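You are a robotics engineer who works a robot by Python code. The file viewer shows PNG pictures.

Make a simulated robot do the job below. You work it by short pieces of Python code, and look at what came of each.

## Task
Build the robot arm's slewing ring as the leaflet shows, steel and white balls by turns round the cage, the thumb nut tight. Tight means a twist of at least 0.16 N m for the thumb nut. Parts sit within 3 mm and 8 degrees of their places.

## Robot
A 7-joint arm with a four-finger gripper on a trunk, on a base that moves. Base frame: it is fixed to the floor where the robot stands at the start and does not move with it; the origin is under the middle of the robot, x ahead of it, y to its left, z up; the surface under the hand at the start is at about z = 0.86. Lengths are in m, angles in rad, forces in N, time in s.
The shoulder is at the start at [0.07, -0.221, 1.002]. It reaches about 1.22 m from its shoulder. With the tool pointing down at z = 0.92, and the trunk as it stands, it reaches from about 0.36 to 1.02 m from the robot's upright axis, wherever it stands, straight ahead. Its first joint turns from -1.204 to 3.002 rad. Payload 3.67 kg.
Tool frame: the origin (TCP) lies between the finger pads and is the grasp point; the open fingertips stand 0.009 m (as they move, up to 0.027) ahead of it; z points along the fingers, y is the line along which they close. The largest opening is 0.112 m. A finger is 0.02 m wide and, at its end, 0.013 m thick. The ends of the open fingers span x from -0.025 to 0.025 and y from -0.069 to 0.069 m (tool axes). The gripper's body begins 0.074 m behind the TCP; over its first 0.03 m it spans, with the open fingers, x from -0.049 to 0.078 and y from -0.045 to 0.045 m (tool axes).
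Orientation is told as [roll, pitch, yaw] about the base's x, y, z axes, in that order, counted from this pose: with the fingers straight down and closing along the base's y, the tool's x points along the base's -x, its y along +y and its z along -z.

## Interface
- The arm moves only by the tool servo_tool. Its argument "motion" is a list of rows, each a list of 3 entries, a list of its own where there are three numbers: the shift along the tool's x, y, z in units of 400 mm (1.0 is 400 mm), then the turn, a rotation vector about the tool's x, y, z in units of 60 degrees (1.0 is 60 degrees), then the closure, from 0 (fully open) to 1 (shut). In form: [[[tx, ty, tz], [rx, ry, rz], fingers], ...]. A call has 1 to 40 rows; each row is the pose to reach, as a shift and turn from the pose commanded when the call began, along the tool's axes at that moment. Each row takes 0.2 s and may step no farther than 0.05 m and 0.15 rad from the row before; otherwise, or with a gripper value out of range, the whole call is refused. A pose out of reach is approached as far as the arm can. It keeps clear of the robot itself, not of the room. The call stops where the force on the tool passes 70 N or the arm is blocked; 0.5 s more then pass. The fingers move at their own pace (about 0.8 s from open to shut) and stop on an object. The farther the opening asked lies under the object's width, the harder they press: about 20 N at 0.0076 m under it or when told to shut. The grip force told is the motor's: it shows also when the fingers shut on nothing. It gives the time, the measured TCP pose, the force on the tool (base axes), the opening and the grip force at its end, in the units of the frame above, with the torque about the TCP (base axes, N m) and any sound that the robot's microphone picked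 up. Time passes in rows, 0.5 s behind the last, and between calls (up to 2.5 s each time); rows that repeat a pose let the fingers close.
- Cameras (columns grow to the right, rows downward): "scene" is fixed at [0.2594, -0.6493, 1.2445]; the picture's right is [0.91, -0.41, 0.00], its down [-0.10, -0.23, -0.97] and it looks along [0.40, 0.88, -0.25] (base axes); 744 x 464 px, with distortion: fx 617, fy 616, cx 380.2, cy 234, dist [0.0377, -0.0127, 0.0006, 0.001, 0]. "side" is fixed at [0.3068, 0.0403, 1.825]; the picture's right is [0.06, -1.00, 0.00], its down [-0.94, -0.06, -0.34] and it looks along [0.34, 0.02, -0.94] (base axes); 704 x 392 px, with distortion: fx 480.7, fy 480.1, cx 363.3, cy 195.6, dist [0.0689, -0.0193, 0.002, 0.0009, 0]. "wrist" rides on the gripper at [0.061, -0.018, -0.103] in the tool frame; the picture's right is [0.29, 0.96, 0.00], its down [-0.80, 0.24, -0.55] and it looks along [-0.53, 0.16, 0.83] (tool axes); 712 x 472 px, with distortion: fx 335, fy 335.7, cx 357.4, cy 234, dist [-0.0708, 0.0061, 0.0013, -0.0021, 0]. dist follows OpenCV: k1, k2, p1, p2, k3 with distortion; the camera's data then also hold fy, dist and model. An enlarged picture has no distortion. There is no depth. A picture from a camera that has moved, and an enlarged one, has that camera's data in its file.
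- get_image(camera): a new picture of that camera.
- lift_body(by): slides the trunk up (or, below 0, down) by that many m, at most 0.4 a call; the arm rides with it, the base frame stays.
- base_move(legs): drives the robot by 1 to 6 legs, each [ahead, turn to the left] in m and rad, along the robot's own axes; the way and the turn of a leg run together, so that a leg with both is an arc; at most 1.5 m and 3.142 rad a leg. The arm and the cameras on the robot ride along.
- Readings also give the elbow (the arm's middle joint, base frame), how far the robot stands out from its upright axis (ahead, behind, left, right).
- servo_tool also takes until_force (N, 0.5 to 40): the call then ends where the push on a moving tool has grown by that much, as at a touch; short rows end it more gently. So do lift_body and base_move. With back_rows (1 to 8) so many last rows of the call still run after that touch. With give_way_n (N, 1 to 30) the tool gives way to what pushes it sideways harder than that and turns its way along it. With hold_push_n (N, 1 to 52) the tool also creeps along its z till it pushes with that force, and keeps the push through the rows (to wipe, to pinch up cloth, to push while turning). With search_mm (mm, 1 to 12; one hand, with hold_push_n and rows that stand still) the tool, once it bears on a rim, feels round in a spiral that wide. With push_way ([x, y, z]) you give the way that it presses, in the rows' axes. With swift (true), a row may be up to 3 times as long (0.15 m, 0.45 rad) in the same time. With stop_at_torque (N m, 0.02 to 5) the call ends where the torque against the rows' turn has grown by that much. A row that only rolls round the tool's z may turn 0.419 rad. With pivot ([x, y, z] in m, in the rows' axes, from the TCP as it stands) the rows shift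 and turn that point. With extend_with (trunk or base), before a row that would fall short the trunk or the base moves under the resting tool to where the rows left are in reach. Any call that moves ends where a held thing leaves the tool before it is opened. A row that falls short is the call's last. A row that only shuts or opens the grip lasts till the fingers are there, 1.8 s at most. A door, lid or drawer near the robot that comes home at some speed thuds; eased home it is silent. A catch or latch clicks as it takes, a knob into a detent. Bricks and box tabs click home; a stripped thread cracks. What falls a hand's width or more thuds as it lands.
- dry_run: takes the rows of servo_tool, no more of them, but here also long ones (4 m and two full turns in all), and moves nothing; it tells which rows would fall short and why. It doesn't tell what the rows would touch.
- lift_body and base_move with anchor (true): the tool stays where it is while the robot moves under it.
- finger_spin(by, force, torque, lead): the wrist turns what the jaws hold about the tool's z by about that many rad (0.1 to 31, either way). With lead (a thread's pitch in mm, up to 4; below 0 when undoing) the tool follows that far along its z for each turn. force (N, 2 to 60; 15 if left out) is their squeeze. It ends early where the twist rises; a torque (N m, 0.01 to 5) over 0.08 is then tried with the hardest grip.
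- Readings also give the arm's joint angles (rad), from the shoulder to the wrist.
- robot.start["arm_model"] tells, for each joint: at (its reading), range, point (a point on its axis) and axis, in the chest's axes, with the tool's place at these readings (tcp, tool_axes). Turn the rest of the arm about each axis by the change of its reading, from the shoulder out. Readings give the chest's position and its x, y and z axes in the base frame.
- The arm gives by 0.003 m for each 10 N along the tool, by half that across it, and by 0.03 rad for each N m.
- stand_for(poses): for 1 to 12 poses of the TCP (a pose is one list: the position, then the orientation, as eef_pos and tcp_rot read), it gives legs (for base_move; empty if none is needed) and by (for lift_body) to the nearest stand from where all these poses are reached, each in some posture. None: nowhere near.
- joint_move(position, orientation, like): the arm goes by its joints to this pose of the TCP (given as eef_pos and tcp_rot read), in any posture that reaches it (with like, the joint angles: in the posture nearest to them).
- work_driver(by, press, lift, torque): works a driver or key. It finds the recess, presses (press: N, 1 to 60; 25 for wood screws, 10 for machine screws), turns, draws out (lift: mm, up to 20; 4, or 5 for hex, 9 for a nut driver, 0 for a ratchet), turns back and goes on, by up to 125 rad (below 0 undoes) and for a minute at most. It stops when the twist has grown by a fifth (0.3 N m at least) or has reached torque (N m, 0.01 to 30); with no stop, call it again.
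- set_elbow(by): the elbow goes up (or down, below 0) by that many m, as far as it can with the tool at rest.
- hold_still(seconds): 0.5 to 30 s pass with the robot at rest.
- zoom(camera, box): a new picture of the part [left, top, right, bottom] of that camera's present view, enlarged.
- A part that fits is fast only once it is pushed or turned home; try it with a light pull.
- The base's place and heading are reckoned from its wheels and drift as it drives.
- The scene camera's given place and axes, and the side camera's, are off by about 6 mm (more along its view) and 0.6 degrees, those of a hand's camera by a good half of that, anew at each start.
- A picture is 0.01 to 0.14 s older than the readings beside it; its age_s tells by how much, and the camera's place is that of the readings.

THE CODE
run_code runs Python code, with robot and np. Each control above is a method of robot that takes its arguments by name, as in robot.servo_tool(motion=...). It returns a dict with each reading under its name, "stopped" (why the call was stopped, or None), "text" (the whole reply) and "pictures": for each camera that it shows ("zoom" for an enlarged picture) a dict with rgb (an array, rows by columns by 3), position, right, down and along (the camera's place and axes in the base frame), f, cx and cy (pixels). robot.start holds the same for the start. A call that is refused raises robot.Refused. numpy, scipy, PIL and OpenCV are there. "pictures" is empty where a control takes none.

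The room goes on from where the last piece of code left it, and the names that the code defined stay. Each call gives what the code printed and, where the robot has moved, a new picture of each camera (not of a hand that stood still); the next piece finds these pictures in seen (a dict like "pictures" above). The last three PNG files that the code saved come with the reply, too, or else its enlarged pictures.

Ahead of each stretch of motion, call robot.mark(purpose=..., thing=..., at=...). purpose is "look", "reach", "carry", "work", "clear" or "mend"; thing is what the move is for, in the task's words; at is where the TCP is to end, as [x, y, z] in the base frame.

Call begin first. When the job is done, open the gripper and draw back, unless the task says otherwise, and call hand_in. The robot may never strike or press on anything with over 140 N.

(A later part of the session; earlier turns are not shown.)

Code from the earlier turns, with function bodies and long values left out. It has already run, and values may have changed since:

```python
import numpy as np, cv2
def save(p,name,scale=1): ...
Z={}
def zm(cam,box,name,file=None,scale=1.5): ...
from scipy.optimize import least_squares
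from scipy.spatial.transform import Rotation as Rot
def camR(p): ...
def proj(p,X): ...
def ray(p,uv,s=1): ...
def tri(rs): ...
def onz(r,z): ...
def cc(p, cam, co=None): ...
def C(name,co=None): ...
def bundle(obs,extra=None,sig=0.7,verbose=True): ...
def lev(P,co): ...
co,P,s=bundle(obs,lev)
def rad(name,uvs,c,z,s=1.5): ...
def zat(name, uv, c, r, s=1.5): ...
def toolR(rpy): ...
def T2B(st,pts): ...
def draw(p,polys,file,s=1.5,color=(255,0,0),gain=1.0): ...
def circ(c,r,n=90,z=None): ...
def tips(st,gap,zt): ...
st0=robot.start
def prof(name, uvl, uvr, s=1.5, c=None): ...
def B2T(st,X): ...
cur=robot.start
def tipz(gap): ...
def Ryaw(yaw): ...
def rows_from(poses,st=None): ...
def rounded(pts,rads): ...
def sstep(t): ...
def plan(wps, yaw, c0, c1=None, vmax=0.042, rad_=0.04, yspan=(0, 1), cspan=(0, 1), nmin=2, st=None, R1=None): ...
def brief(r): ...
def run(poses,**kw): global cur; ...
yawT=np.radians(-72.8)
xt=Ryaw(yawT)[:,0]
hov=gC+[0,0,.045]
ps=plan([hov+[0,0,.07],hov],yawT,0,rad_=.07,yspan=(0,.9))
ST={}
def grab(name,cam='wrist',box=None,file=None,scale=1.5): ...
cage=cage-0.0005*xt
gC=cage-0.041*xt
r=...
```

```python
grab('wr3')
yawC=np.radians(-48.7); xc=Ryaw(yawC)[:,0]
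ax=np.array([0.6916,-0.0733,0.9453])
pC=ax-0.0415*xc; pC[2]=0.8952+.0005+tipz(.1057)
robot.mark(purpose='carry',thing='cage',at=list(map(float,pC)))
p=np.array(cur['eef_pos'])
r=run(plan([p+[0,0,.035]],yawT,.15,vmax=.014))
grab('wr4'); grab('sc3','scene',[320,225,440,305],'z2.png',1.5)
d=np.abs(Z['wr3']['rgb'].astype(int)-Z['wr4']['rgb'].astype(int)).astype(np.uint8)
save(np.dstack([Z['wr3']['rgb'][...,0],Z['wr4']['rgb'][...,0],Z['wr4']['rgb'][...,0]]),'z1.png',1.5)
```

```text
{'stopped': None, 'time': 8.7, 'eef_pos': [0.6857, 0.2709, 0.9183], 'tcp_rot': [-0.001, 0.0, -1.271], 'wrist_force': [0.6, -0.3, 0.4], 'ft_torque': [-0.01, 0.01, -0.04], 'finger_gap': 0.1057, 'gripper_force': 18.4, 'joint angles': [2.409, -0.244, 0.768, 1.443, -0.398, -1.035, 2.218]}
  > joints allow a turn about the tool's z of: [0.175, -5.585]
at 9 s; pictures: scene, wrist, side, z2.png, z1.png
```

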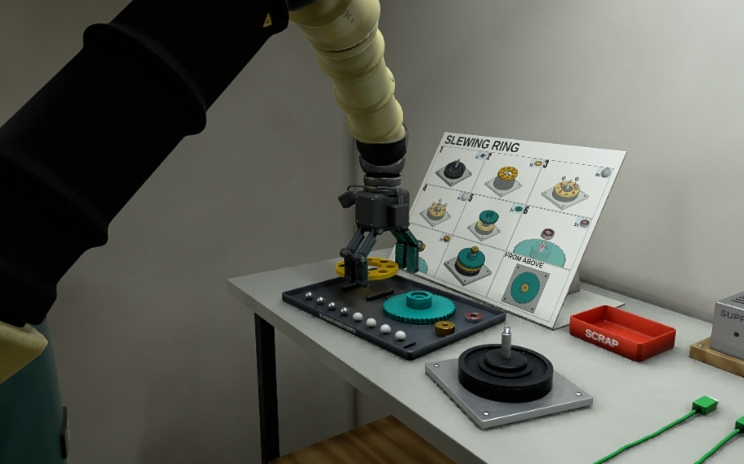

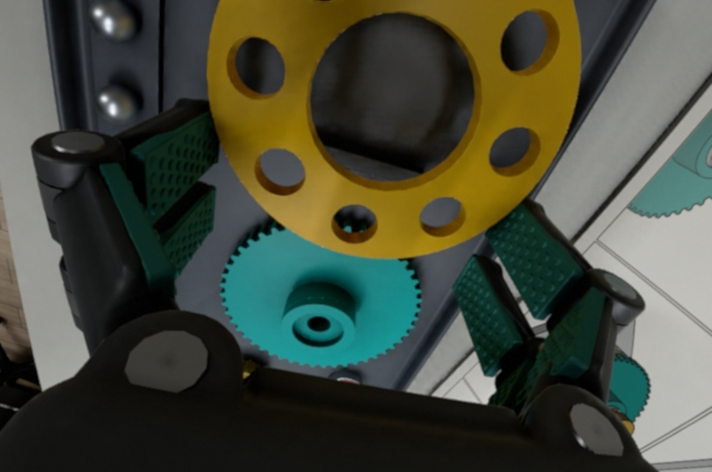

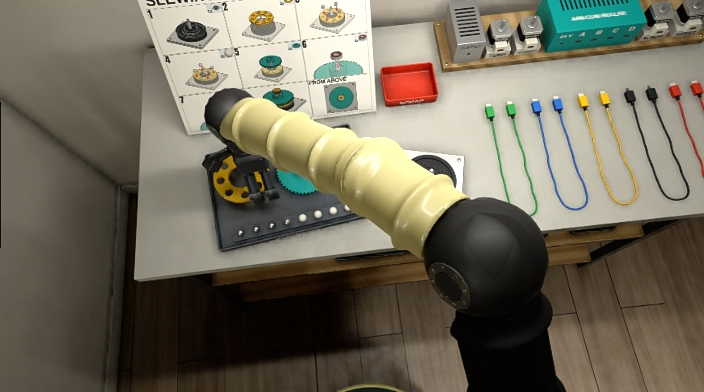

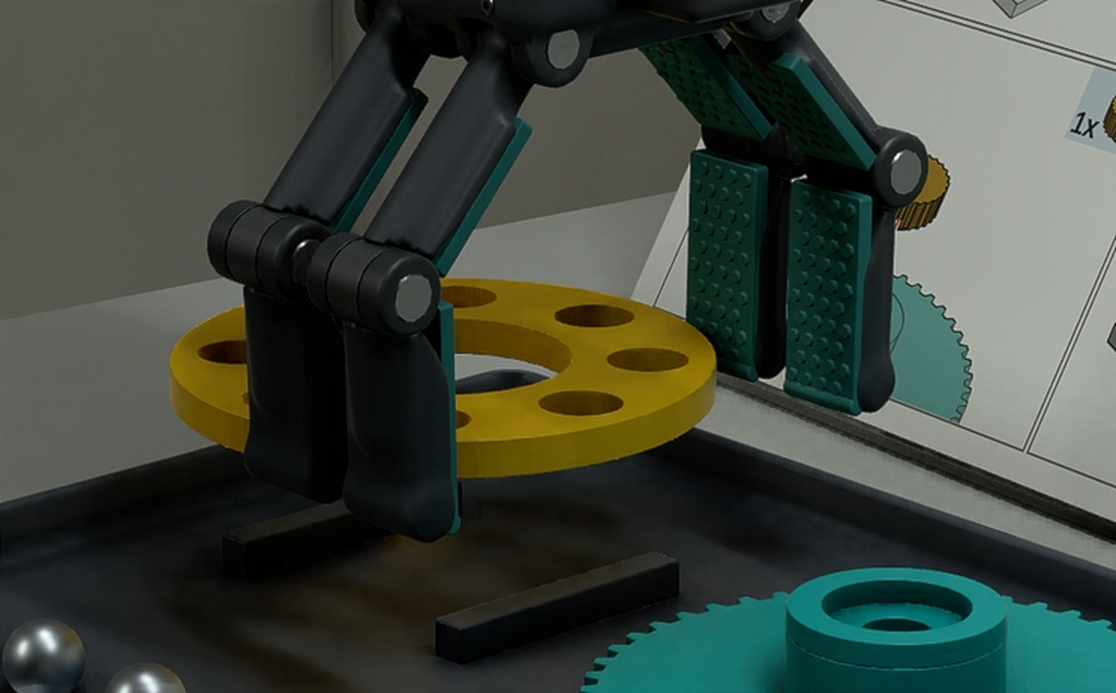

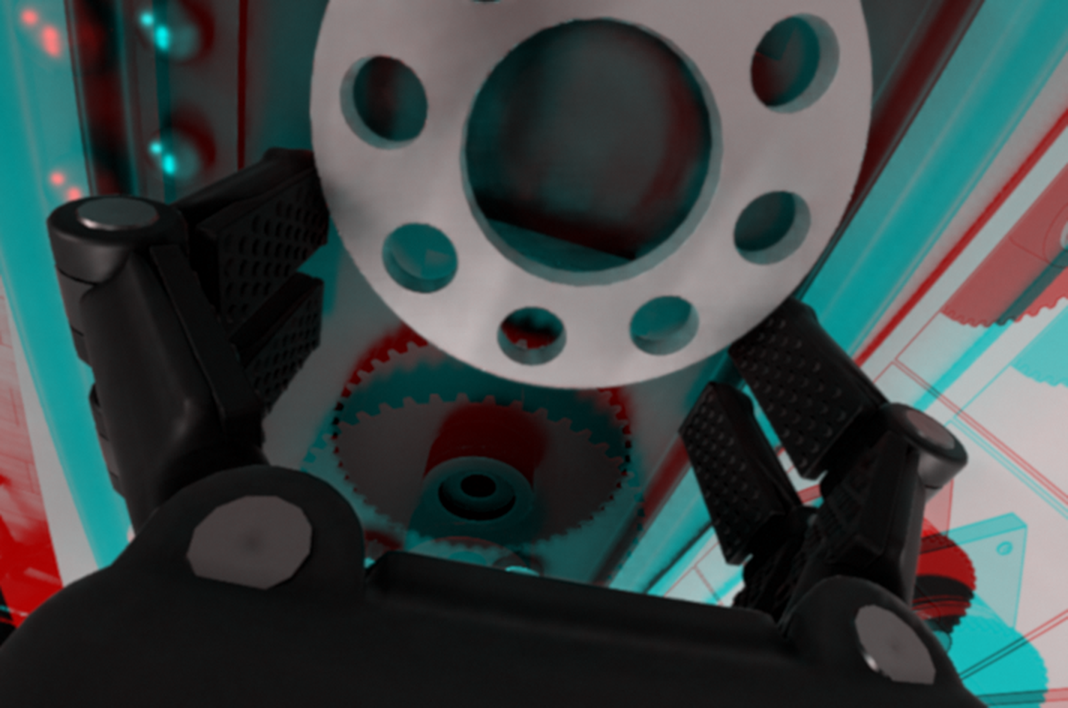

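```python
from scipy.ndimage import map_coordinates, gaussian_filter
def edgepts(p,curve,w=5,chan=None,sign=0,minc=3,sig=.8,closed=True):
    im=p['rgb'].astype(float)
    g=im.mean(2) if chan is None else im@np.array(chan,float)
    g=gaussian_filter(g,sig)
    uv=proj(p,curve); t=np.roll(uv,-1,0)-np.roll(uv,1,0); t/=np.linalg.norm(t,axis=1)[:,None]
    n=np.c_[t[:,1],-t[:,0]]
    if np.mean(np.sum(n*(uv-uv.mean(0)),1))<0: n=-n   # outward
    s=np.arange(-w,w+.01,.25); Q=uv[:,None]+n[:,None]*s[None,:,None]
    v=map_coordinates(g,[Q[...,1],Q[...,0]],order=3,mode='nearest'); d=np.gradient(v,.25,axis=1)
    d=np.abs(d) if sign==0 else d*sign
    k=d.argmax(1); m=d.max(1); H,W=g.shape
    ok=(m>minc)&(k>0)&(k<len(s)-1)&(uv[:,0]>w+1)&(uv[:,0]<W-w-2)&(uv[:,1]>w+1)&(uv[:,1]<H-w-2)
    return uv+n*s[k][:,None],n,ok
def fit(model,x0,views,ws=(6,3,2),prior=None,verbose=True,fs=.4):
    # model(x)->list of curves; views: list of (cam, [(curve idx, chan, sign, minc, mask or None)])
    x=np.array(x0,float)
    for w in ws:
        cv=model(x); M=[]
        for p,items in views:
            for i,chan,sign,minc,mask in items:
                e,n,ok=edgepts(p,cv[i],w,chan,sign,minc)
                if mask is not None: ok&=mask
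                M.append((p,i,e[ok],n[ok],ok))
        def res(x):
            cv=model(x); r=[np.sum((proj(p,cv[i][ok])-e)*n,1) for p,i,e,n,ok in M if ok.any()]
            if prior: r.append(prior(x))
            return np.concatenate(r)
        s=least_squares(res,x,loss='cauchy',f_scale=fs,x_scale=np.full(len(x),1e-3)); x=s.x
    if verbose: print('fit n',len(s.fun),'med',np.median(np.abs(s.fun)).round(2),'x',x)
    return x
def cagemodel(x):
    c=x[:3]; R=Rot.from_rotvec([x[4],x[5],0]).as_matrix() if len(x)>4 else np.eye(3)
    cs=[circ(np.zeros(3),.056),circ(np.zeros(3),.0265)]+[circ(.042*np.array([np.cos(a),np.sin(a),0]),.0084,36) for a in x[3]+np.radians(45)*np.arange(8)]
    return [c+k@R.T for k in cs]
YEL=[.6,.5,-1.1]
def cageviews(name): return (C(name),[(0,YEL,-1,2,None),(1,YEL,1,2,None)]+[(i,YEL,1,2,None) for i in range(2,10)])
x1=fit(cagemodel,[.6719,.3097,.8821,np.radians(17.2)],[cageviews('wr1')])
x1=fit(cagemodel,[.6719,.3097,.8821,np.radians(17.2)],[cageviews('wr2')])
x1=fit(cagemodel,[.6719,.3097,.8821,np.radians(17.2)],[cageviews('wr3')])
x1=fit(cagemodel,[.6719,.3097,.8821,np.radians(17.2)],[cageviews('side_cage'),cageviews('sc_cage')])
x4=fit(cagemodel,[.6728,.3097,.917,np.radians(17.2)],[cageviews('wr4')])
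print(B2T(ST['wr4'],x4[:3]),np.degrees(x4[3]))
draw(C('wr4'),cagemodel(x4),'z1.png',2)
```

```text
fit n 370 med 0.28 x [0.6726 0.3091 0.8818 0.3028]
fit n 358 med 0.27 x [0.6719 0.3084 0.8817 0.3004]
fit n 357 med 0.26 x [0.6716 0.3083 0.8815 0.3006]
fit n 932 med 0.26 x [0.6718 0.3099 0.8819 0.3011]
fit n 342 med 0.25 x [0.6709 0.309  0.9177 0.3024]
[[ 0.0407 -0.0029  0.0006]] 17.32478150051923
at 9 s; pictures: z1.png
```

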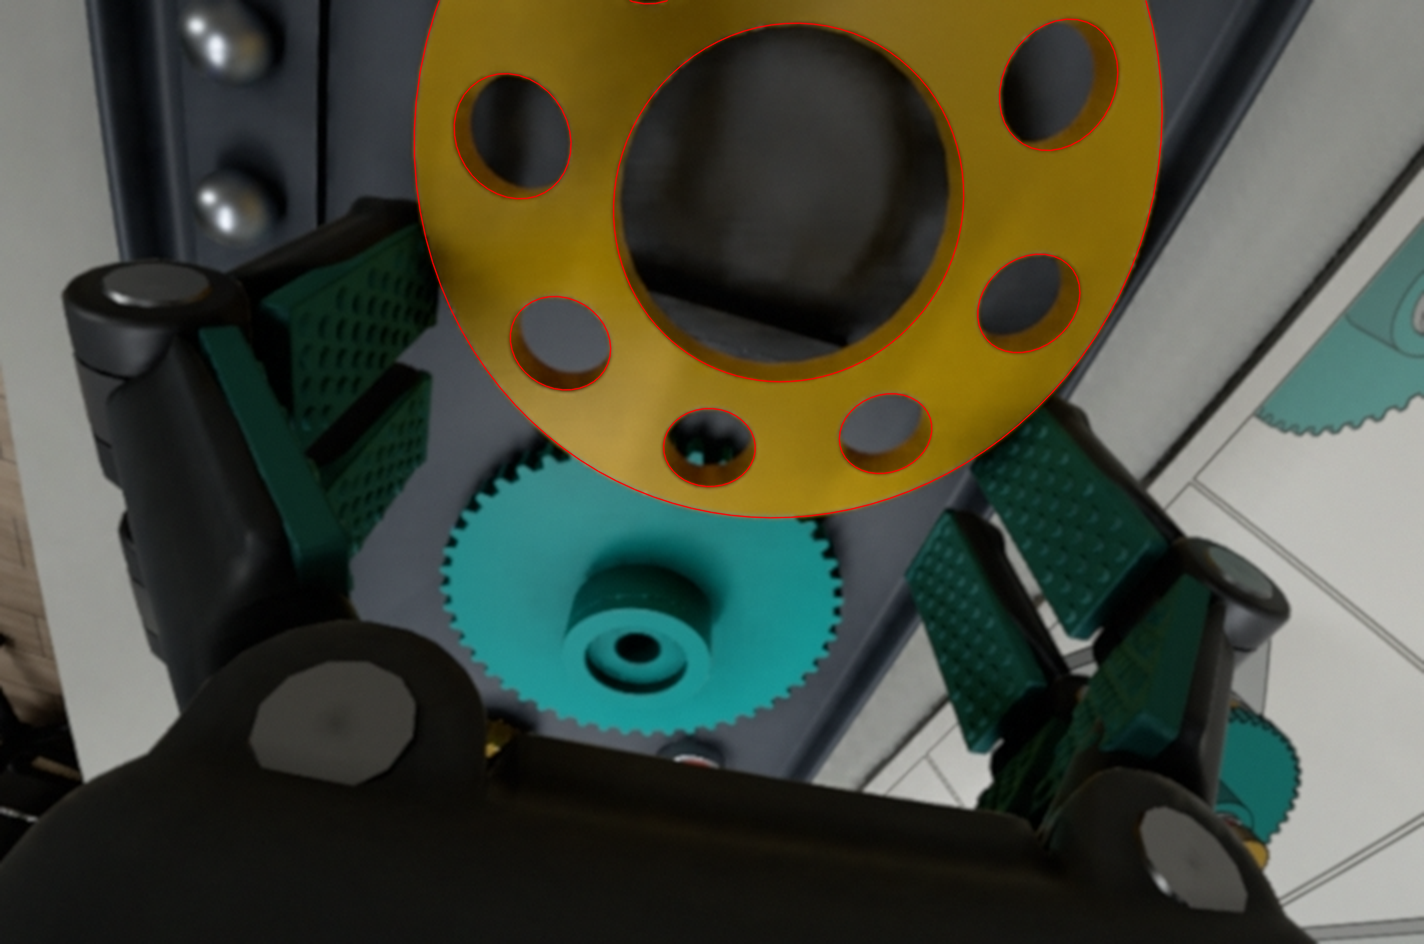

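```python
ST['wr_start']=st0
for n in('wr_start','wr1','wr2','wr3','wr4'):
    st=ST[n];p=Z[n]; print(n,B2T(st,p['position'])*1000, (camR(p)@toolR(st['tcp_rot'])).round(4).ravel(), st['eef_pos'],p['position'])
r=robot.get_image(camera='wrist'); print(r['text']); print(r['pictures']['wrist']['position'], seen['wrist']['position'])
print(cur['text'])
```

```text
wr_start [[  61.7822  -17.9627 -100.8821]] [ 0.2884  0.9575 -0.002  -0.797   0.239  -0.5546 -0.5306  0.1616  0.8321] [0.7136, -0.1725, 1.2166] [ 0.6518 -0.1903  1.3175]
wr1 [[  60.4513  -18.572  -100.9815]] [ 0.289   0.9573  0.001  -0.7969  0.2412 -0.5538 -0.5304  0.1593  0.8326] [0.6829, 0.2711, 0.932] [0.6474 0.3234 1.033 ]
wr2 [[  59.4455  -19.7215 -102.1803]] [ 0.2874  0.9578 -0.0014 -0.7989  0.2389 -0.5519 -0.5283  0.1597  0.8339] [0.685, 0.2716, 0.8833] [0.6487 0.3226 0.9855]
wr3 [[  59.2545  -19.5761 -102.2196]] [ 0.2874  0.9578 -0.0012 -0.7994  0.2392 -0.5511 -0.5275  0.1593  0.8345] [0.6851, 0.2717, 0.8835] [0.6488 0.3225 0.9857]
wr4 [[  61.3286  -20.3968 -103.5797]] [ 0.2894  0.9572 -0.001  -0.7974  0.2405 -0.5535 -0.5296  0.161   0.8328] [0.6857, 0.2709, 0.9183] [0.6482 0.3235 1.0219]
taken
[0.6482 0.3235 1.0219] [0.6482 0.3235 1.0219]
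time: 8.7
eef_pos: [0.6857, 0.2709, 0.9183]
tcp_rot: [-0.001, 0.0, -1.271]
wrist_force: [0.6, -0.3, 0.4]
ft_torque: [-0.01, 0.01, -0.04]
finger_gap: 0.1057
gripper_force: 18.4
joint angles: [2.409, -0.244, 0.768, 1.443, -0.398, -1.035, 2.218]
elbow: [0.423, -0.071, 1.3538]
joints allow a turn about the tool's z of: [0.175, -5.585]
trunk travel left (down, up): [-0.45, 0.39]
robot x, y, heading: [-0.0013, 0.0004, -0.003]
stands out: [0.762, 0.28, 0.349, 0.303]
chest position: [0.0005, -0.0003, 1.0037]
chest axes: [[1.0, 0.0, 0.0], [0.0, 1.0, 0.0], [0.0, 0.0, 1.0]]
at 9 s; pictures: none, as the robot has not moved
```

```python
Rm=Rot.from_matrix([ (camR(C(n))@toolR(ST[n]['tcp_rot'])) for n in('wr_start','wr1','wr2','wr4')]).mean().as_matrix()
mount=np.array([.0613,-.0175,-.1015])
def CT(name,m=None):
    # wrist camera in the tool frame
    q=dict(Z[name]); q['position']=mount if m is None else m; q['right'],q['down'],q['along']=Rm; return q
def CW(name):
    st=ST[name]; q=dict(Z[name]); q['position']=T2B(st,mount)[0]; q['right'],q['down'],q['along']=Rm@toolR(st['tcp_rot']).T; return q
cor=[((25,-1),(413,213)),((5,-1),(408,327)),((-5,-1),(404,377)),((-25,-1),(401,463)),((25,1),(1043,402)),((5,1),(991,484)),((-5,1),(968,523)),((-25,1),(924,588))]
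def res(x):
    q=CT('wr1',x[:3]); r=[]
    for (a,sy),uv in cor:
        xx=np.sign(a)*(.015+(x[4] if abs(a)>10 else -x[4]))
        r+=list(proj(q,[xx,sy*x[3],.0085])[0]-((np.array(uv)+.5)/2-.5))
    for (sy,y,z),uv in [((-1,x[5],x[6]),(333,722)),((1,x[5],x[6]),(1193,858)),((-1,x[7],x[8]),(95,289)),((1,x[7],x[8]),(1275,598))]:
        r+=list(proj(q,[x[9],sy*y,z])[0]-((np.array(uv)+.5)/2-.5))
    return np.array(r)
s=least_squares(res,[*mount,.056,.01,.028,-.0795,.0692,-.0417,.0263],x_scale=1e-3); print(s.x*1000,s.fun.round(1))
```

```text
[  62.2612  -18.0084 -101.3248   57.4523    9.926    29.0363  -79.1748   70.5094  -40.7825   26.0455] [ 1.   0.5 -0.4 -0.6  0.1 -0.5 -0.7 -0.1  0.3 -0.   0.1  0.5 -0.6 -0.1 -0.1  0.6  0.3 -1.1 -0.2  1.5  0.  -0.2 -0.1  0.3]
at 9 s; pictures: none, as the robot has not moved
```

```python
mount=np.array([.0620,-.0178,-.1015])
def cagemodelT(x):
    return cagemodel(x)
def cv_(p): return (p,[(0,YEL,-1,2,None),(1,YEL,1,2,None)]+[(i,YEL,1,2,None) for i in range(2,10)])
xT=fit(cagemodel,[.0415,0,.002,0],[cv_(CT('wr4'))]); print(np.degrees(xT[3]))
cageT=xT[:3].copy()
hC=ax-Ryaw(yawC)@np.r_[cageT[:2],0]; hC[2]=0.9038+.008+.0077+cageT[2]
print(hC)
p=np.array(cur['eef_pos']); top=0.992
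ps=plan([[p[0],p[1]-.03,top],[hC[0],hC[1],top],hC+[0,0,0]],yawC,.15,rad_=.03,vmax=.035,yspan=(.1,.7)); print(len(ps)); print(np.array([q[0] for q in ps]))
print(robot.dry_run(motion=rows_from(ps))['text'])
```

```text
fit n 340 med 0.25 x [ 0.0414 -0.0004  0.0027 -0.0016]
-0.09017298266241396
[ 0.7193 -0.1042  0.9222]
19
[[ 0.6857  0.266   0.9303]
 [ 0.6857  0.2592  0.9472]
 [ 0.6857  0.2504  0.9681]
 [ 0.6867  0.2327  0.9872]
 [ 0.6893  0.2039  0.992 ]
 [ 0.6924  0.1721  0.992 ]
 [ 0.6957  0.1385  0.992 ]
 [ 0.699   0.1041  0.992 ]
 [ 0.7024  0.0693  0.992 ]
 [ 0.7057  0.035   0.992 ]
 [ 0.709   0.0016  0.992 ]
 [ 0.712  -0.03    0.992 ]
 [ 0.7149 -0.0595  0.992 ]
 [ 0.7175 -0.086   0.9905]
 [ 0.7191 -0.1023  0.9751]
 [ 0.7193 -0.1042  0.9556]
 [ 0.7193 -0.1042  0.9399]
 [ 0.7193 -0.1042  0.9287]
 [ 0.7193 -0.1042  0.9222]]
every row is in reach
at 9 s; pictures: scene, wrist, side
```

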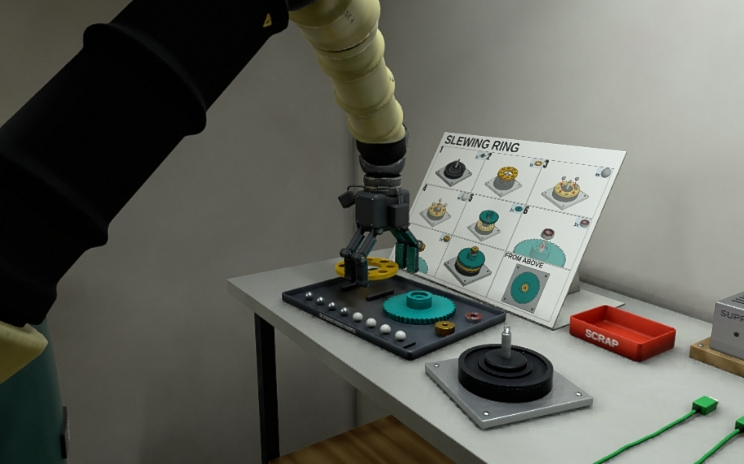

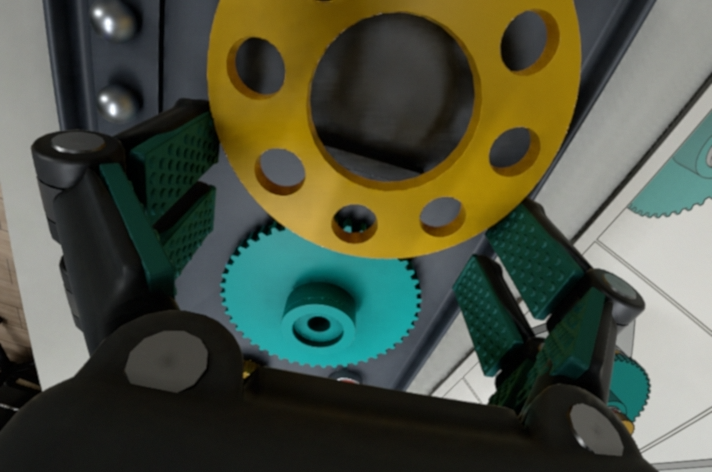

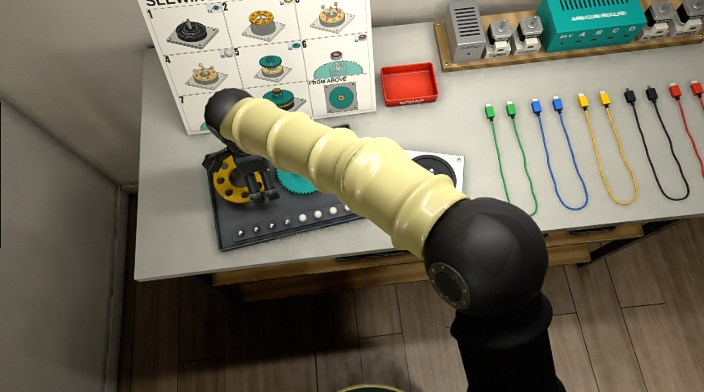

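```python
robot.mark(purpose='carry',thing='cage',at=[float(hC[0]),float(hC[1]),0.907])
r=run(ps)
grab('wr5'); grab('sc5','scene',[440,300,580,410])
xT=fit(cagemodel,[.0415,0,.002,0],[cv_(CT('wr5'))])
def basecurves(c): return [circ(c,r_,z=z_) for r_,z_ in[(.058,.8951),(.0503,.8951),(.0334,.8951),(.0247,.9038),(.026,.9025),(.006,.9038),(.006,.9347),(.0033,.9453)]]
draw(CW('wr5'),basecurves(ax),'z1.png',2,gain=1.8)
draw(C('sc5'),[T2B(cur,k) for k in cagemodel(xT)[:2]]+basecurves(ax)[3:],'z2.png',2,gain=1.6)
```

```text
{'stopped': None, 'time': 12.9, 'eef_pos': [0.7189, -0.107, 0.9224], 'tcp_rot': [-0.001, 0.003, -0.851], 'wrist_force': [0.3, -0.2, -0.7], 'ft_torque': [0.01, 0.02, -0.02], 'finger_gap': 0.1057, 'gripper_force': 18.6, 'joint angles': [2.473, 0.36, 0.6, 1.815, -0.744, -1.021, 1.627]}
  > joints allow a turn about the tool's z of: [2.094, -4.887]
fit n 367 med 0.26 x [ 0.0414 -0.0003  0.003  -0.0022]
at 13 s; pictures: scene, wrist, side, z1.png, z2.png
```

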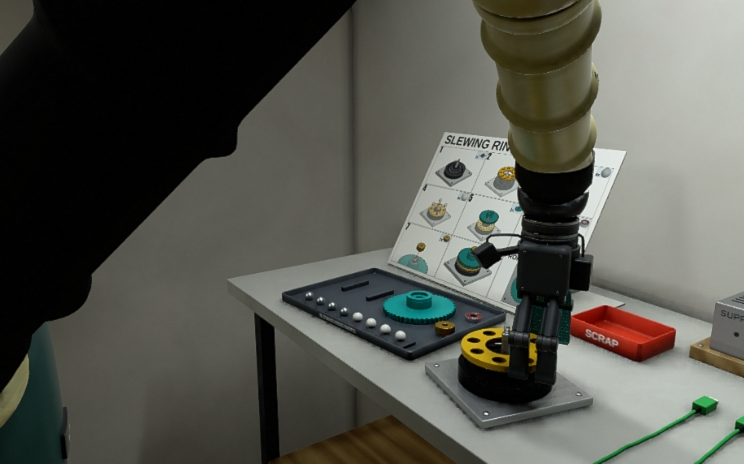

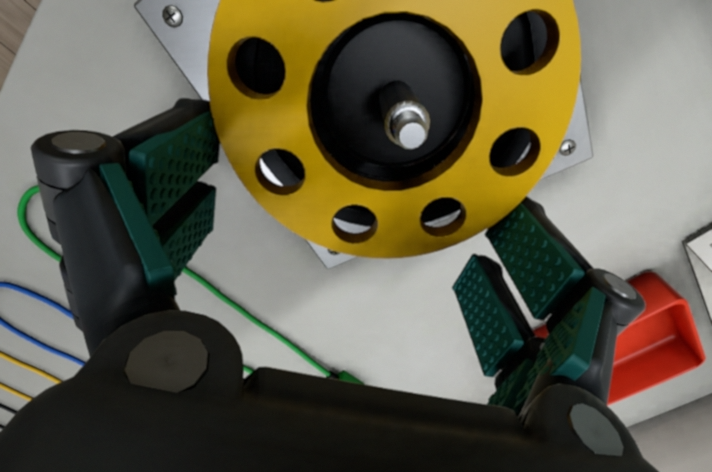

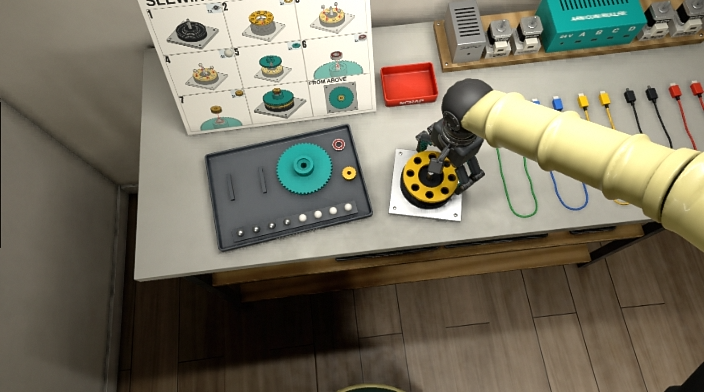

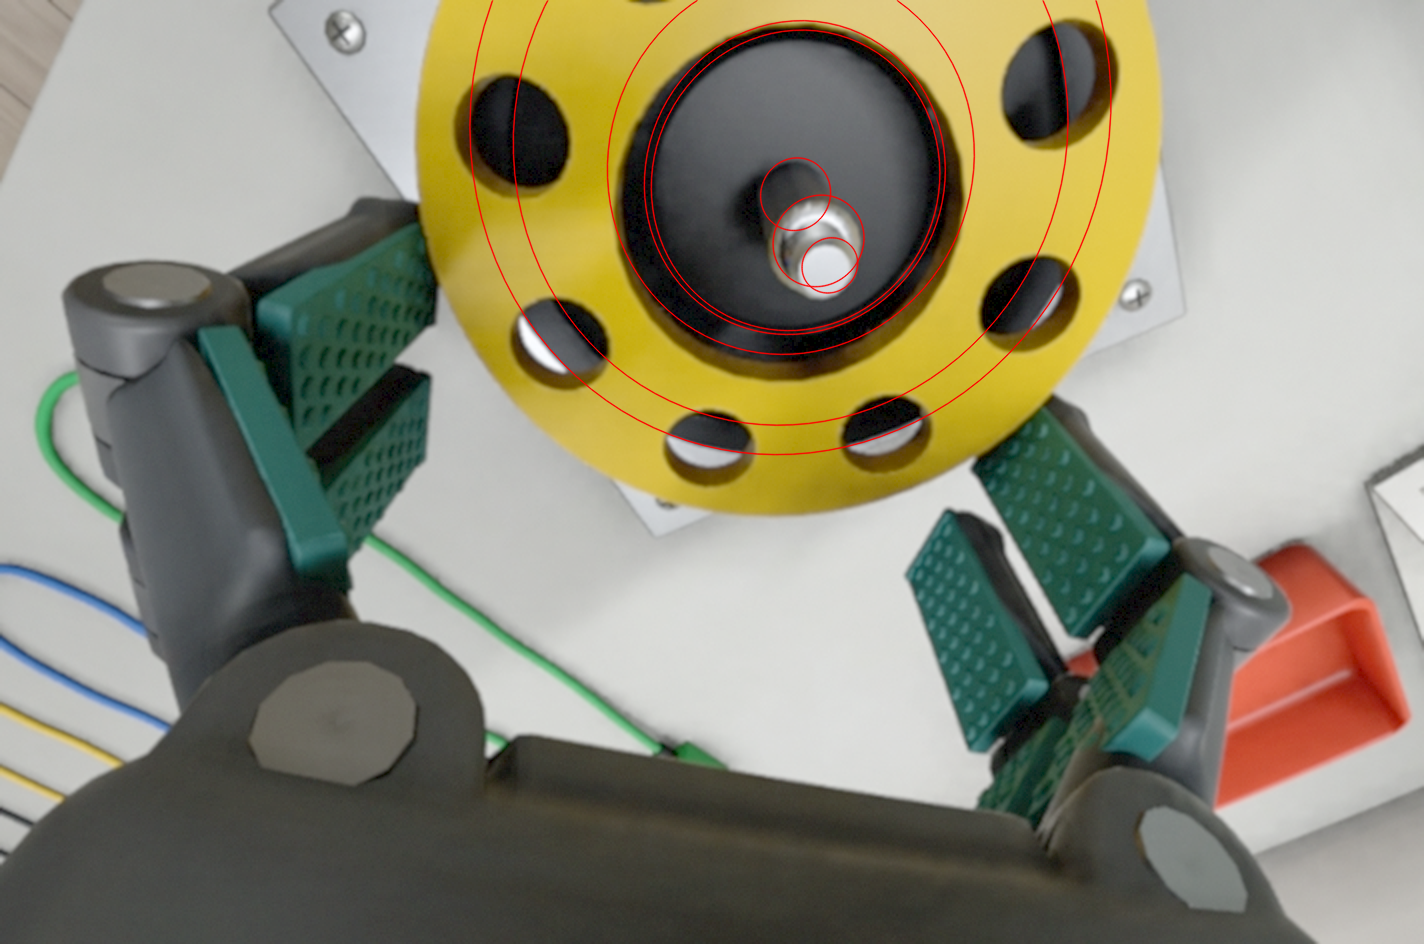

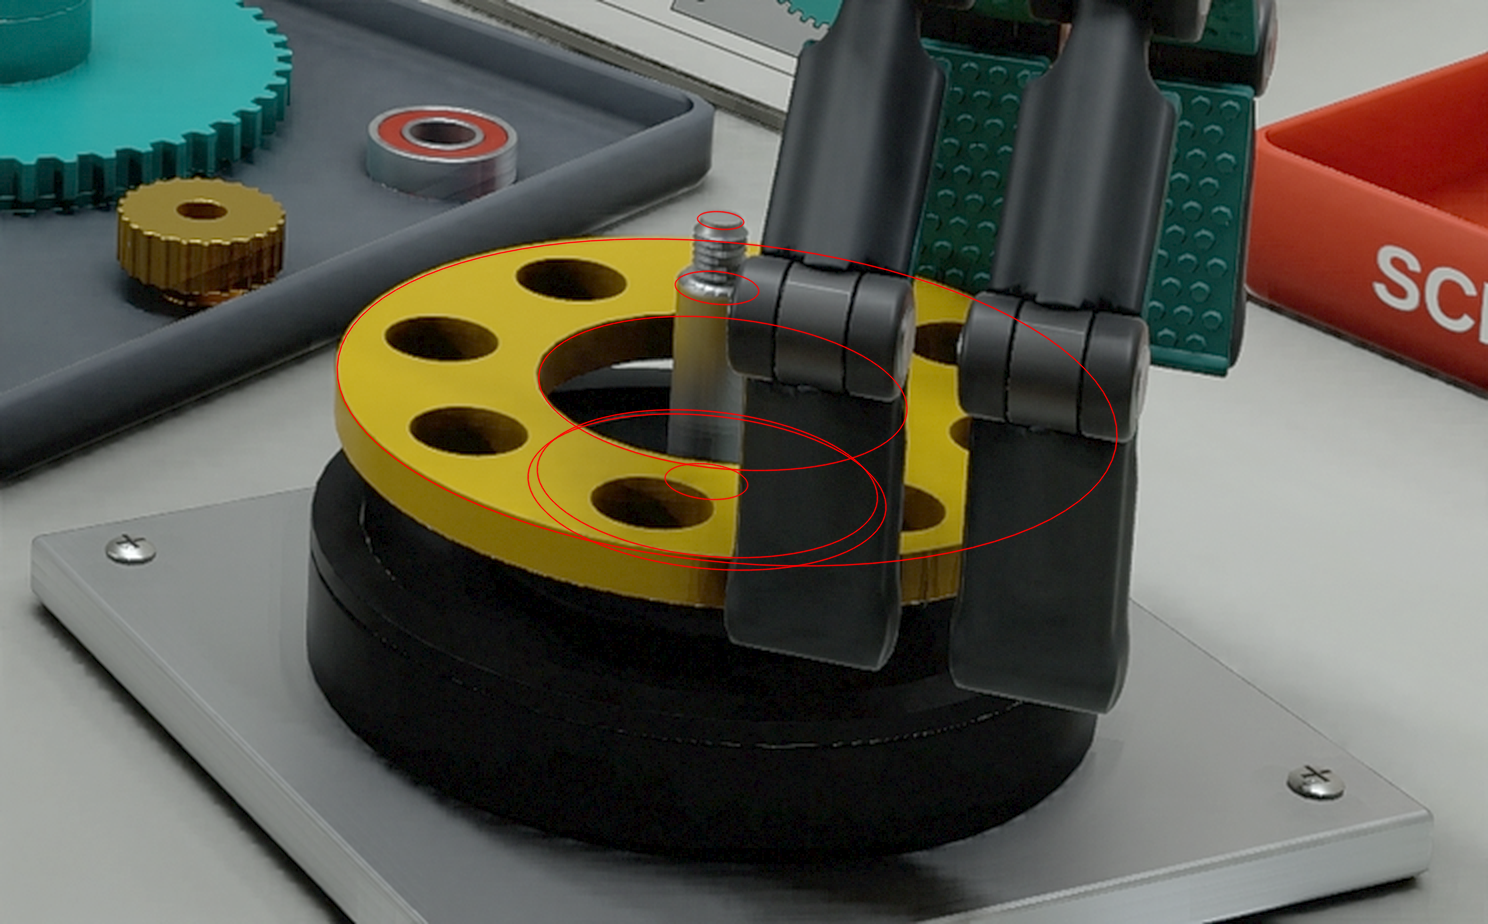

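```python
grab('si5','side',[385,135,475,230])
xw=fit(cagemodel,[*T2B(cur,xT[:3])[0],np.radians(-3.7)],[cv_(C('sc5')),cv_(C('si5'))]); print('fixed cams: cage-ax',(xw[:3]-ax)*1000,np.degrees(xw[3]))
print('eef: cage-ax',(T2B(cur,xT[:3])[0]-ax)*1000)
P['s4']=P['s1']+P['s3']-P['s2']
def shiftfit(name,pts,s=2):
    # the shift (base axes) that the world seems to have in this wrist picture
    q=CW(name)
    f=lambda x:np.concatenate([proj(q,X+x)[0]-((np.array(uv)+.5)/s-.5) for X,uv in pts])
    r=least_squares(f,np.zeros(3),x_scale=1e-3); print('shift',r.x*1000,r.fun.round(1)); return r.x
print([proj(CW('wr5'),P[k])*2 for k in('s1','s2','s3','s4')])
sh=shiftfit('wr5',[(ax,(825,268)),(P['s2'],(345,32)),(P['s4'],(1136,294))])
xh=fit(lambda x:[circ(x,.0247)],[ax[0],ax[1],.9038],[(CW('wr5'),[(0,None,-1,1,None)])],prior=lambda x:[(x[2]-.9038-sh[2])/1e-4]); print((xh-ax)*1000)
```

```text
fit n 695 med 0.25 x [ 0.6917 -0.0754  0.9198 -0.0634]
fixed cams: cage-ax [  0.0553  -2.0846 -25.4714] -3.6344671250327707
eef: cage-ax [ -0.2349  -2.7857 -25.7495]
[array([[ 967.3093, -387.0641]]), array([[344.6392,  31.6321]]), array([[669.6005, 498.2376]]), array([[1137.3824,  293.5306]])]
shift [-0.0045 -0.4416 -0.2221] [ 0.4 -0.6 -0.4  0.8 -0.2  0.3]
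fit n 81 med 0.19 x [ 0.693  -0.0741  0.8969]
[  1.3873  -0.7883 -48.4446]
at 13 s; pictures: 049_zoom.png
```

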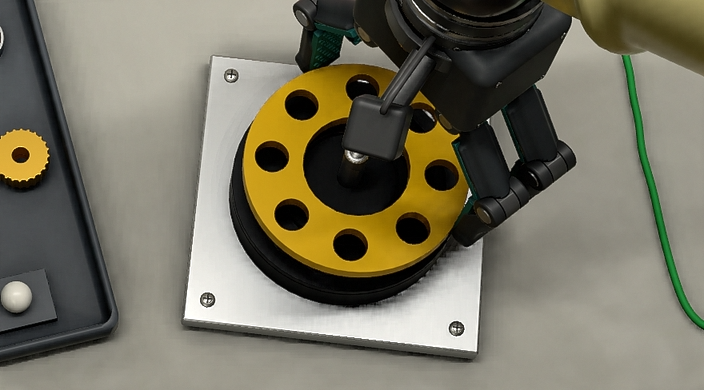

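```python
p=np.array(cur['eef_pos']); d=np.array([.0001,.0022,0]); R=Ryaw(yawC)
robot.mark(purpose='carry',thing='cage',at=list(map(float,p+d+[0,0,-.016])))
r=run([(p+d*f+[0,0,-z],R,.15) for f,z in[(.7,.002),(1,.005),(1,.008),(1,.011),(1,.0135),(1,.0155),(1,.017),(1,.018)]],until_force=4)
grab('sc6','scene',[440,300,580,410],'z2.png'); grab('si6','side',[385,135,475,230])
xw=fit(cagemodel,[ax[0],ax[1],.904,np.radians(-3.7),0,0],[cv_(C('sc6')),cv_(C('si6'))]); print('fixed cams: cage-ax',(xw[:2]-ax[:2])*1000,xw[2],np.degrees(xw[3:]))
```

```text
{'stopped': "stopped in row 8: the force on the tool changed by as much as was asked; the commanded pose now lies on the row's line, as far along as the tool got", 'time': 15.0, 'eef_pos': [0.7193, -0.1034, 0.9066], 'tcp_rot': [0.001, 0.003, -0.851], 'wrist_force': [0.3, -0.3, 0.6], 'ft_torque': [0.01, -0.01, 0.02], 'finger_gap': 0.1057, 'gripper_force': 18.6, 'joint angles': [2.459, 0.347, 0.59, 1.82, -0.747, -0.993, 1.632]}
  > joints allow a turn about the tool's z of: [2.094, -4.887]
  > stopped in row 8: the force on the tool changed by as much as was asked; the commanded pose now lies on the row's line, as far along as the tool got
fit n 693 med 0.25 x [ 0.6919 -0.0729  0.9047 -0.0639 -0.0022  0.0009]
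fixed cams: cage-ax [0.3367 0.381 ] 0.9046726655315243 [-3.6615 -0.128   0.0543]
at 15 s; pictures: scene, wrist, side, z2.png
```

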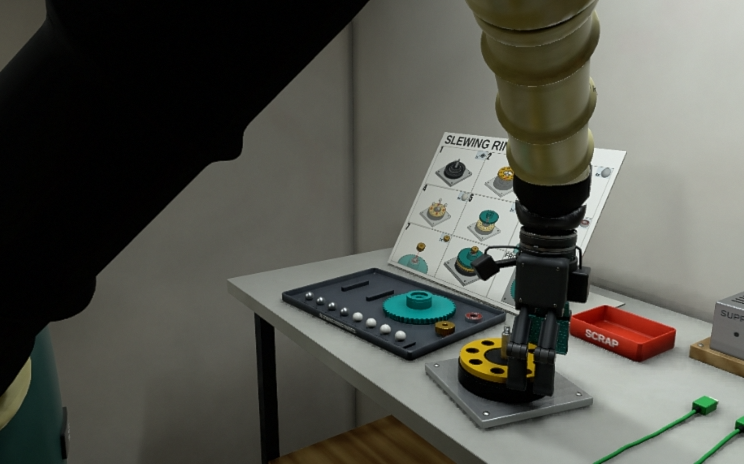

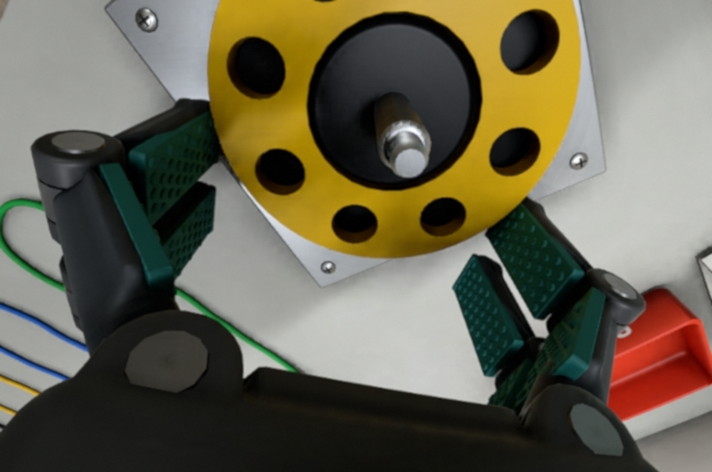

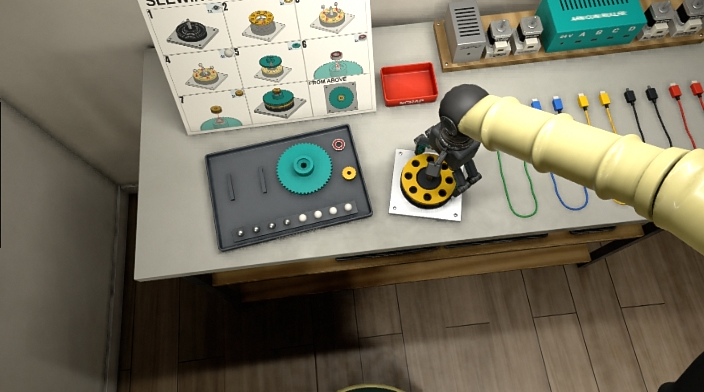

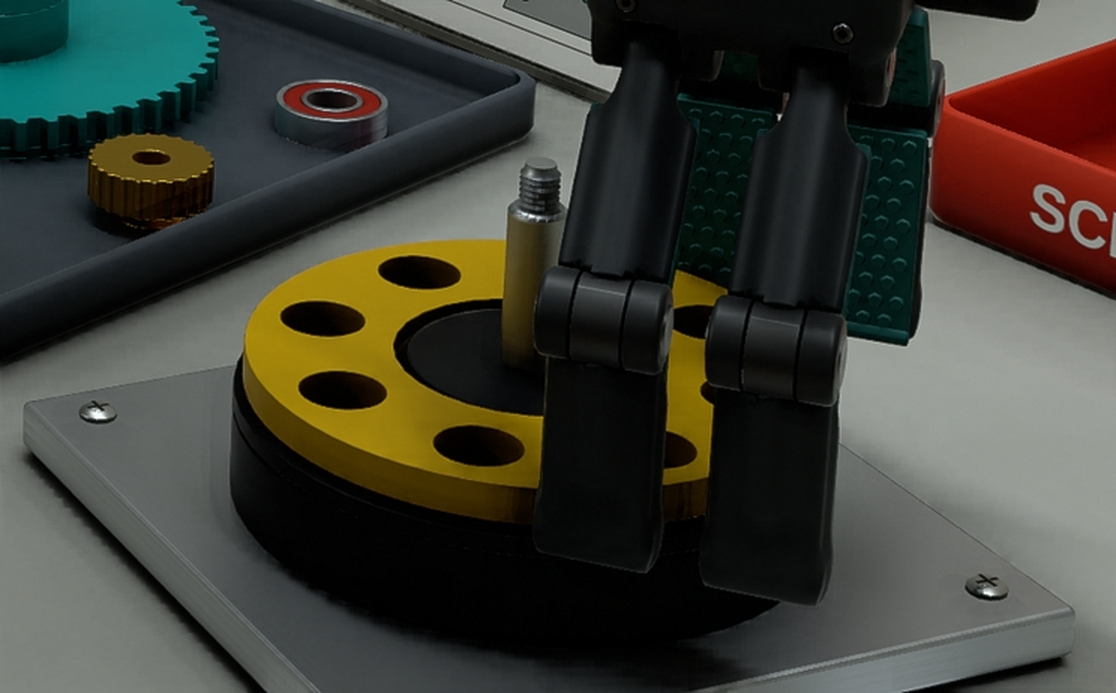

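```python
def rpy(R): return Rot.from_matrix(R@np.diag([-1.,1,-1])).as_euler('xyz')
est={'eef_pos':np.array([.7195,-.1038,.9074]),'tcp_rot':np.array([-.0005,.002,-.851])}
_plan=plan
def plan(*a,**k):
    k.setdefault('st',est); return _plan(*a,**k)
def st_of(pose): return {'eef_pos':np.array(pose[0]),'tcp_rot':rpy(pose[1])}
def run(poses,K=.25,**kw):
    global cur,est
    r=robot.servo_tool(motion=rows_from(poses,est),**kw); cur=r; brief(r)
    p,R,_=poses[-1]; m=np.array(r['eef_pos']); Rr=toolR(r['tcp_rot'])
    if 'wrist' in r['pictures']: m=.6*m+.4*(np.array(r['pictures']['wrist']['position'])-Rr@np.array([.0607,-.0186,-.102]))
    print('  read-plan mm',((m-p)*1000).round(1))
    if r['stopped'] or kw.get('hold_push_n'): Kp=1.
    else: Kp=K
    rv=Rot.from_matrix(Rr@R.T).as_rotvec(); Kr=.3 if np.linalg.norm(rv)<.01 else 1.
    est={'eef_pos':p+Kp*(m-p),'tcp_rot':rpy(Rot.from_rotvec(Kr*rv).as_matrix()@R)}
    return r
def grab(name,cam='wrist',box=None,file=None,scale=1.5):
    if box is None: p=robot.get_image(camera=cam)['pictures'][cam]; Z[name]=p
    else: p=zm(cam,box,name)
    ST[name]={k:np.array(v) for k,v in est.items()}
    if file: save(p,file,scale)
    return p
def here(): return np.array(est['eef_pos']),toolR(est['tcp_rot'])
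# ball row, refined as an evenly spaced line
names=['b1','b2','b3','b4','w1','w2','w3','w4']
A=np.c_[np.ones(8),np.arange(8)]; wts=np.array([.3,1,1,1,1,1,1,1])[:,None]
co_=np.linalg.lstsq(A*wts,np.array([P[k] for k in names])*wts,rcond=None)[0]; BALL=dict(zip(names,A@co_)); print(co_,np.linalg.norm(co_[1]),np.degrees(np.arctan2(co_[1][1],co_[1][0])))
u=co_[1]/np.linalg.norm(co_[1]); v=np.array([-u[1],u[0],0])
def line(off,z): return np.array([BALL['b1']-.03*u+off*v+[0,0,z-.8775],BALL['w4']+.03*u+off*v+[0,0,z-.8775]])
draw(C('side_balls'),[line(-.0235,.8775),line(-.028,.8775)]+[circ(BALL[k],.008) for k in names],'z1.png',2,gain=1.8)
draw(C('sc_balls'),[line(-.0235,.8775),line(-.028,.8775)]+[BALL[k][None] for k in names],'z2.png',1.5,gain=1.8)
```

```text
[[ 0.5613  0.3049  0.8776]
 [ 0.0095 -0.0306 -0.    ]] 0.032084256280725774 -72.77976850738804
at 15 s; pictures: z1.png, z2.png
```

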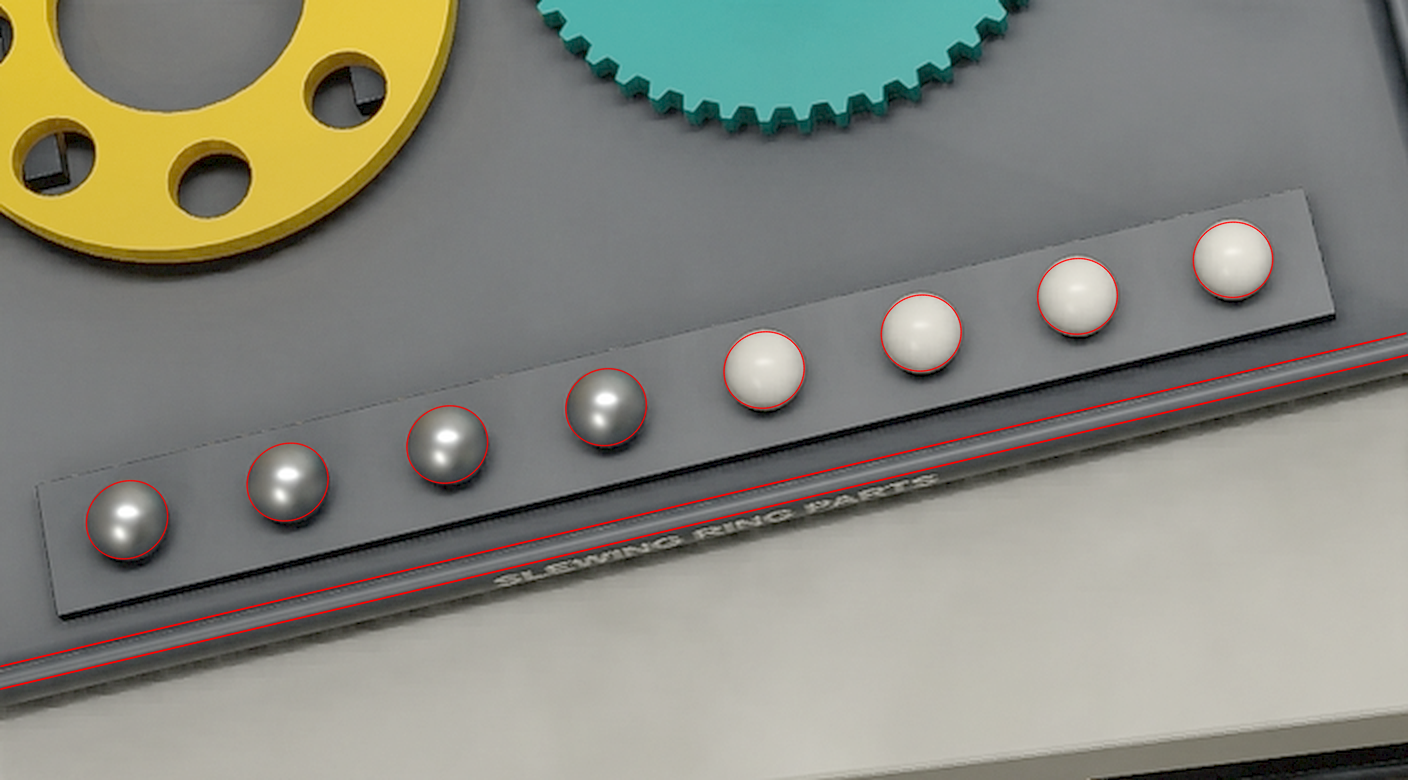

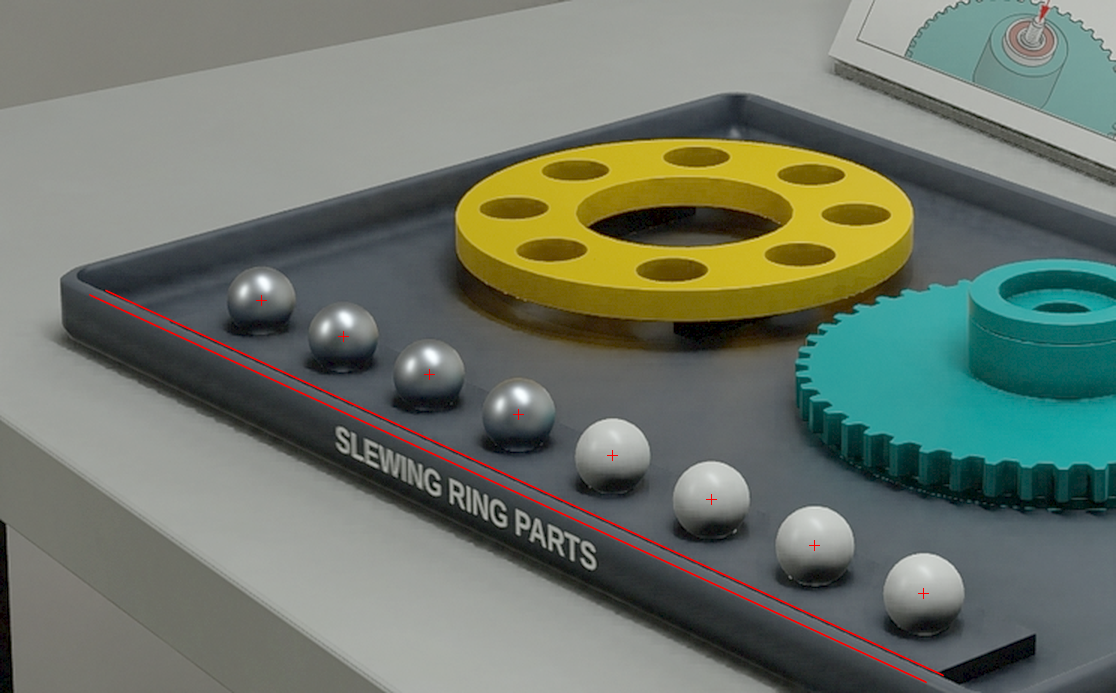

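```python
def tipz(gap): return 0.0091+np.sqrt(.056**2-(gap/2+.0132-.028)**2)-.0379
p,R=here()
robot.mark(purpose='clear',thing='cage',at=list(map(float,p+[0,0,.012])))
r=run([(p,R,0),(p,R,0),(p+[0,0,.004],R,0),(p+[0,0,.012],R,0)])
grab('sc7','scene',[440,300,580,410],'z2.png'); grab('si7','side',[385,135,475,230])
xw=fit(cagemodel,[ax[0],ax[1],.903,np.radians(-3.7),0,0],[cv_(C('sc7')),cv_(C('si7'))]); print('fixed cams: cage-ax',(xw[:2]-ax[:2])*1000,xw[2],np.degrees(xw[3:]))
yawT=np.radians(-72.8); xt=Ryaw(yawT)[:,0]
def gball(k): 
    g=BALL[k]+.0004*xt; g[2]=.8775-.004+tipz(.012); return g
g=gball('b1'); p,R=here(); CB=.84
ps=plan([[p[0],p[1],.995],[g[0],g[1],.975],g+[0,0,.025]],yawT,0,CB,rad_=.04,yspan=(.2,.85),cspan=(.3,.7))
print(len(ps)); print(np.array([np.r_[q[0],q[2]] for q in ps]))
t=robot.dry_run(motion=rows_from(ps+[(g,Ryaw(yawT),CB)],est))['text']; print(t)
```

```text
{'stopped': None, 'time': 16.4, 'eef_pos': [0.7186, -0.1031, 0.9187], 'tcp_rot': [0.001, 0.003, -0.851], 'wrist_force': [0.1, 0.3, -0.8], 'ft_torque': [0.03, -0.01, -0.01], 'finger_gap': 0.1122, 'gripper_force': 0.0, 'joint angles': [2.473, 0.349, 0.593, 1.815, -0.735, -1.011, 1.623]}
  > joints allow a turn about the tool's z of: [2.094, -4.887]
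  read-plan mm [-0.9  0.7 -0.7]
fit n 714 med 0.24 x [ 0.6918 -0.0729  0.9036 -0.0656  0.0005  0.0011]
fixed cams: cage-ax [0.2002 0.3556] 0.9036479325660508 [-3.7603  0.0272  0.0654]
18
[[ 0.7193 -0.1036  0.9347  0.    ]
 [ 0.7193 -0.1036  0.9567  0.    ]
 [ 0.7164 -0.0961  0.9824  0.    ]
 [ 0.7059 -0.0691  0.9932  0.    ]
 [ 0.693  -0.0358  0.9917  0.    ]
 [ 0.6792  0.0001  0.9899  0.07  ]
 [ 0.6647  0.0376  0.9881  0.1867]
 [ 0.6499  0.0759  0.9862  0.3033]
 [ 0.6351  0.1142  0.9843  0.42  ]
 [ 0.6206  0.1516  0.9825  0.5367]
 [ 0.6067  0.1874  0.9808  0.6533]
 [ 0.5938  0.2209  0.9791  0.77  ]
 [ 0.582   0.2514  0.9776  0.84  ]
 [ 0.5717  0.278   0.9755  0.84  ]
 [ 0.5643  0.2973  0.9638  0.84  ]
 [ 0.5615  0.3044  0.9465  0.84  ]
 [ 0.5612  0.3053  0.9328  0.84  ]
 [ 0.5612  0.3053  0.925   0.84  ]]
every row is in reach
at 16 s; pictures: scene, wrist, side, z2.png
```

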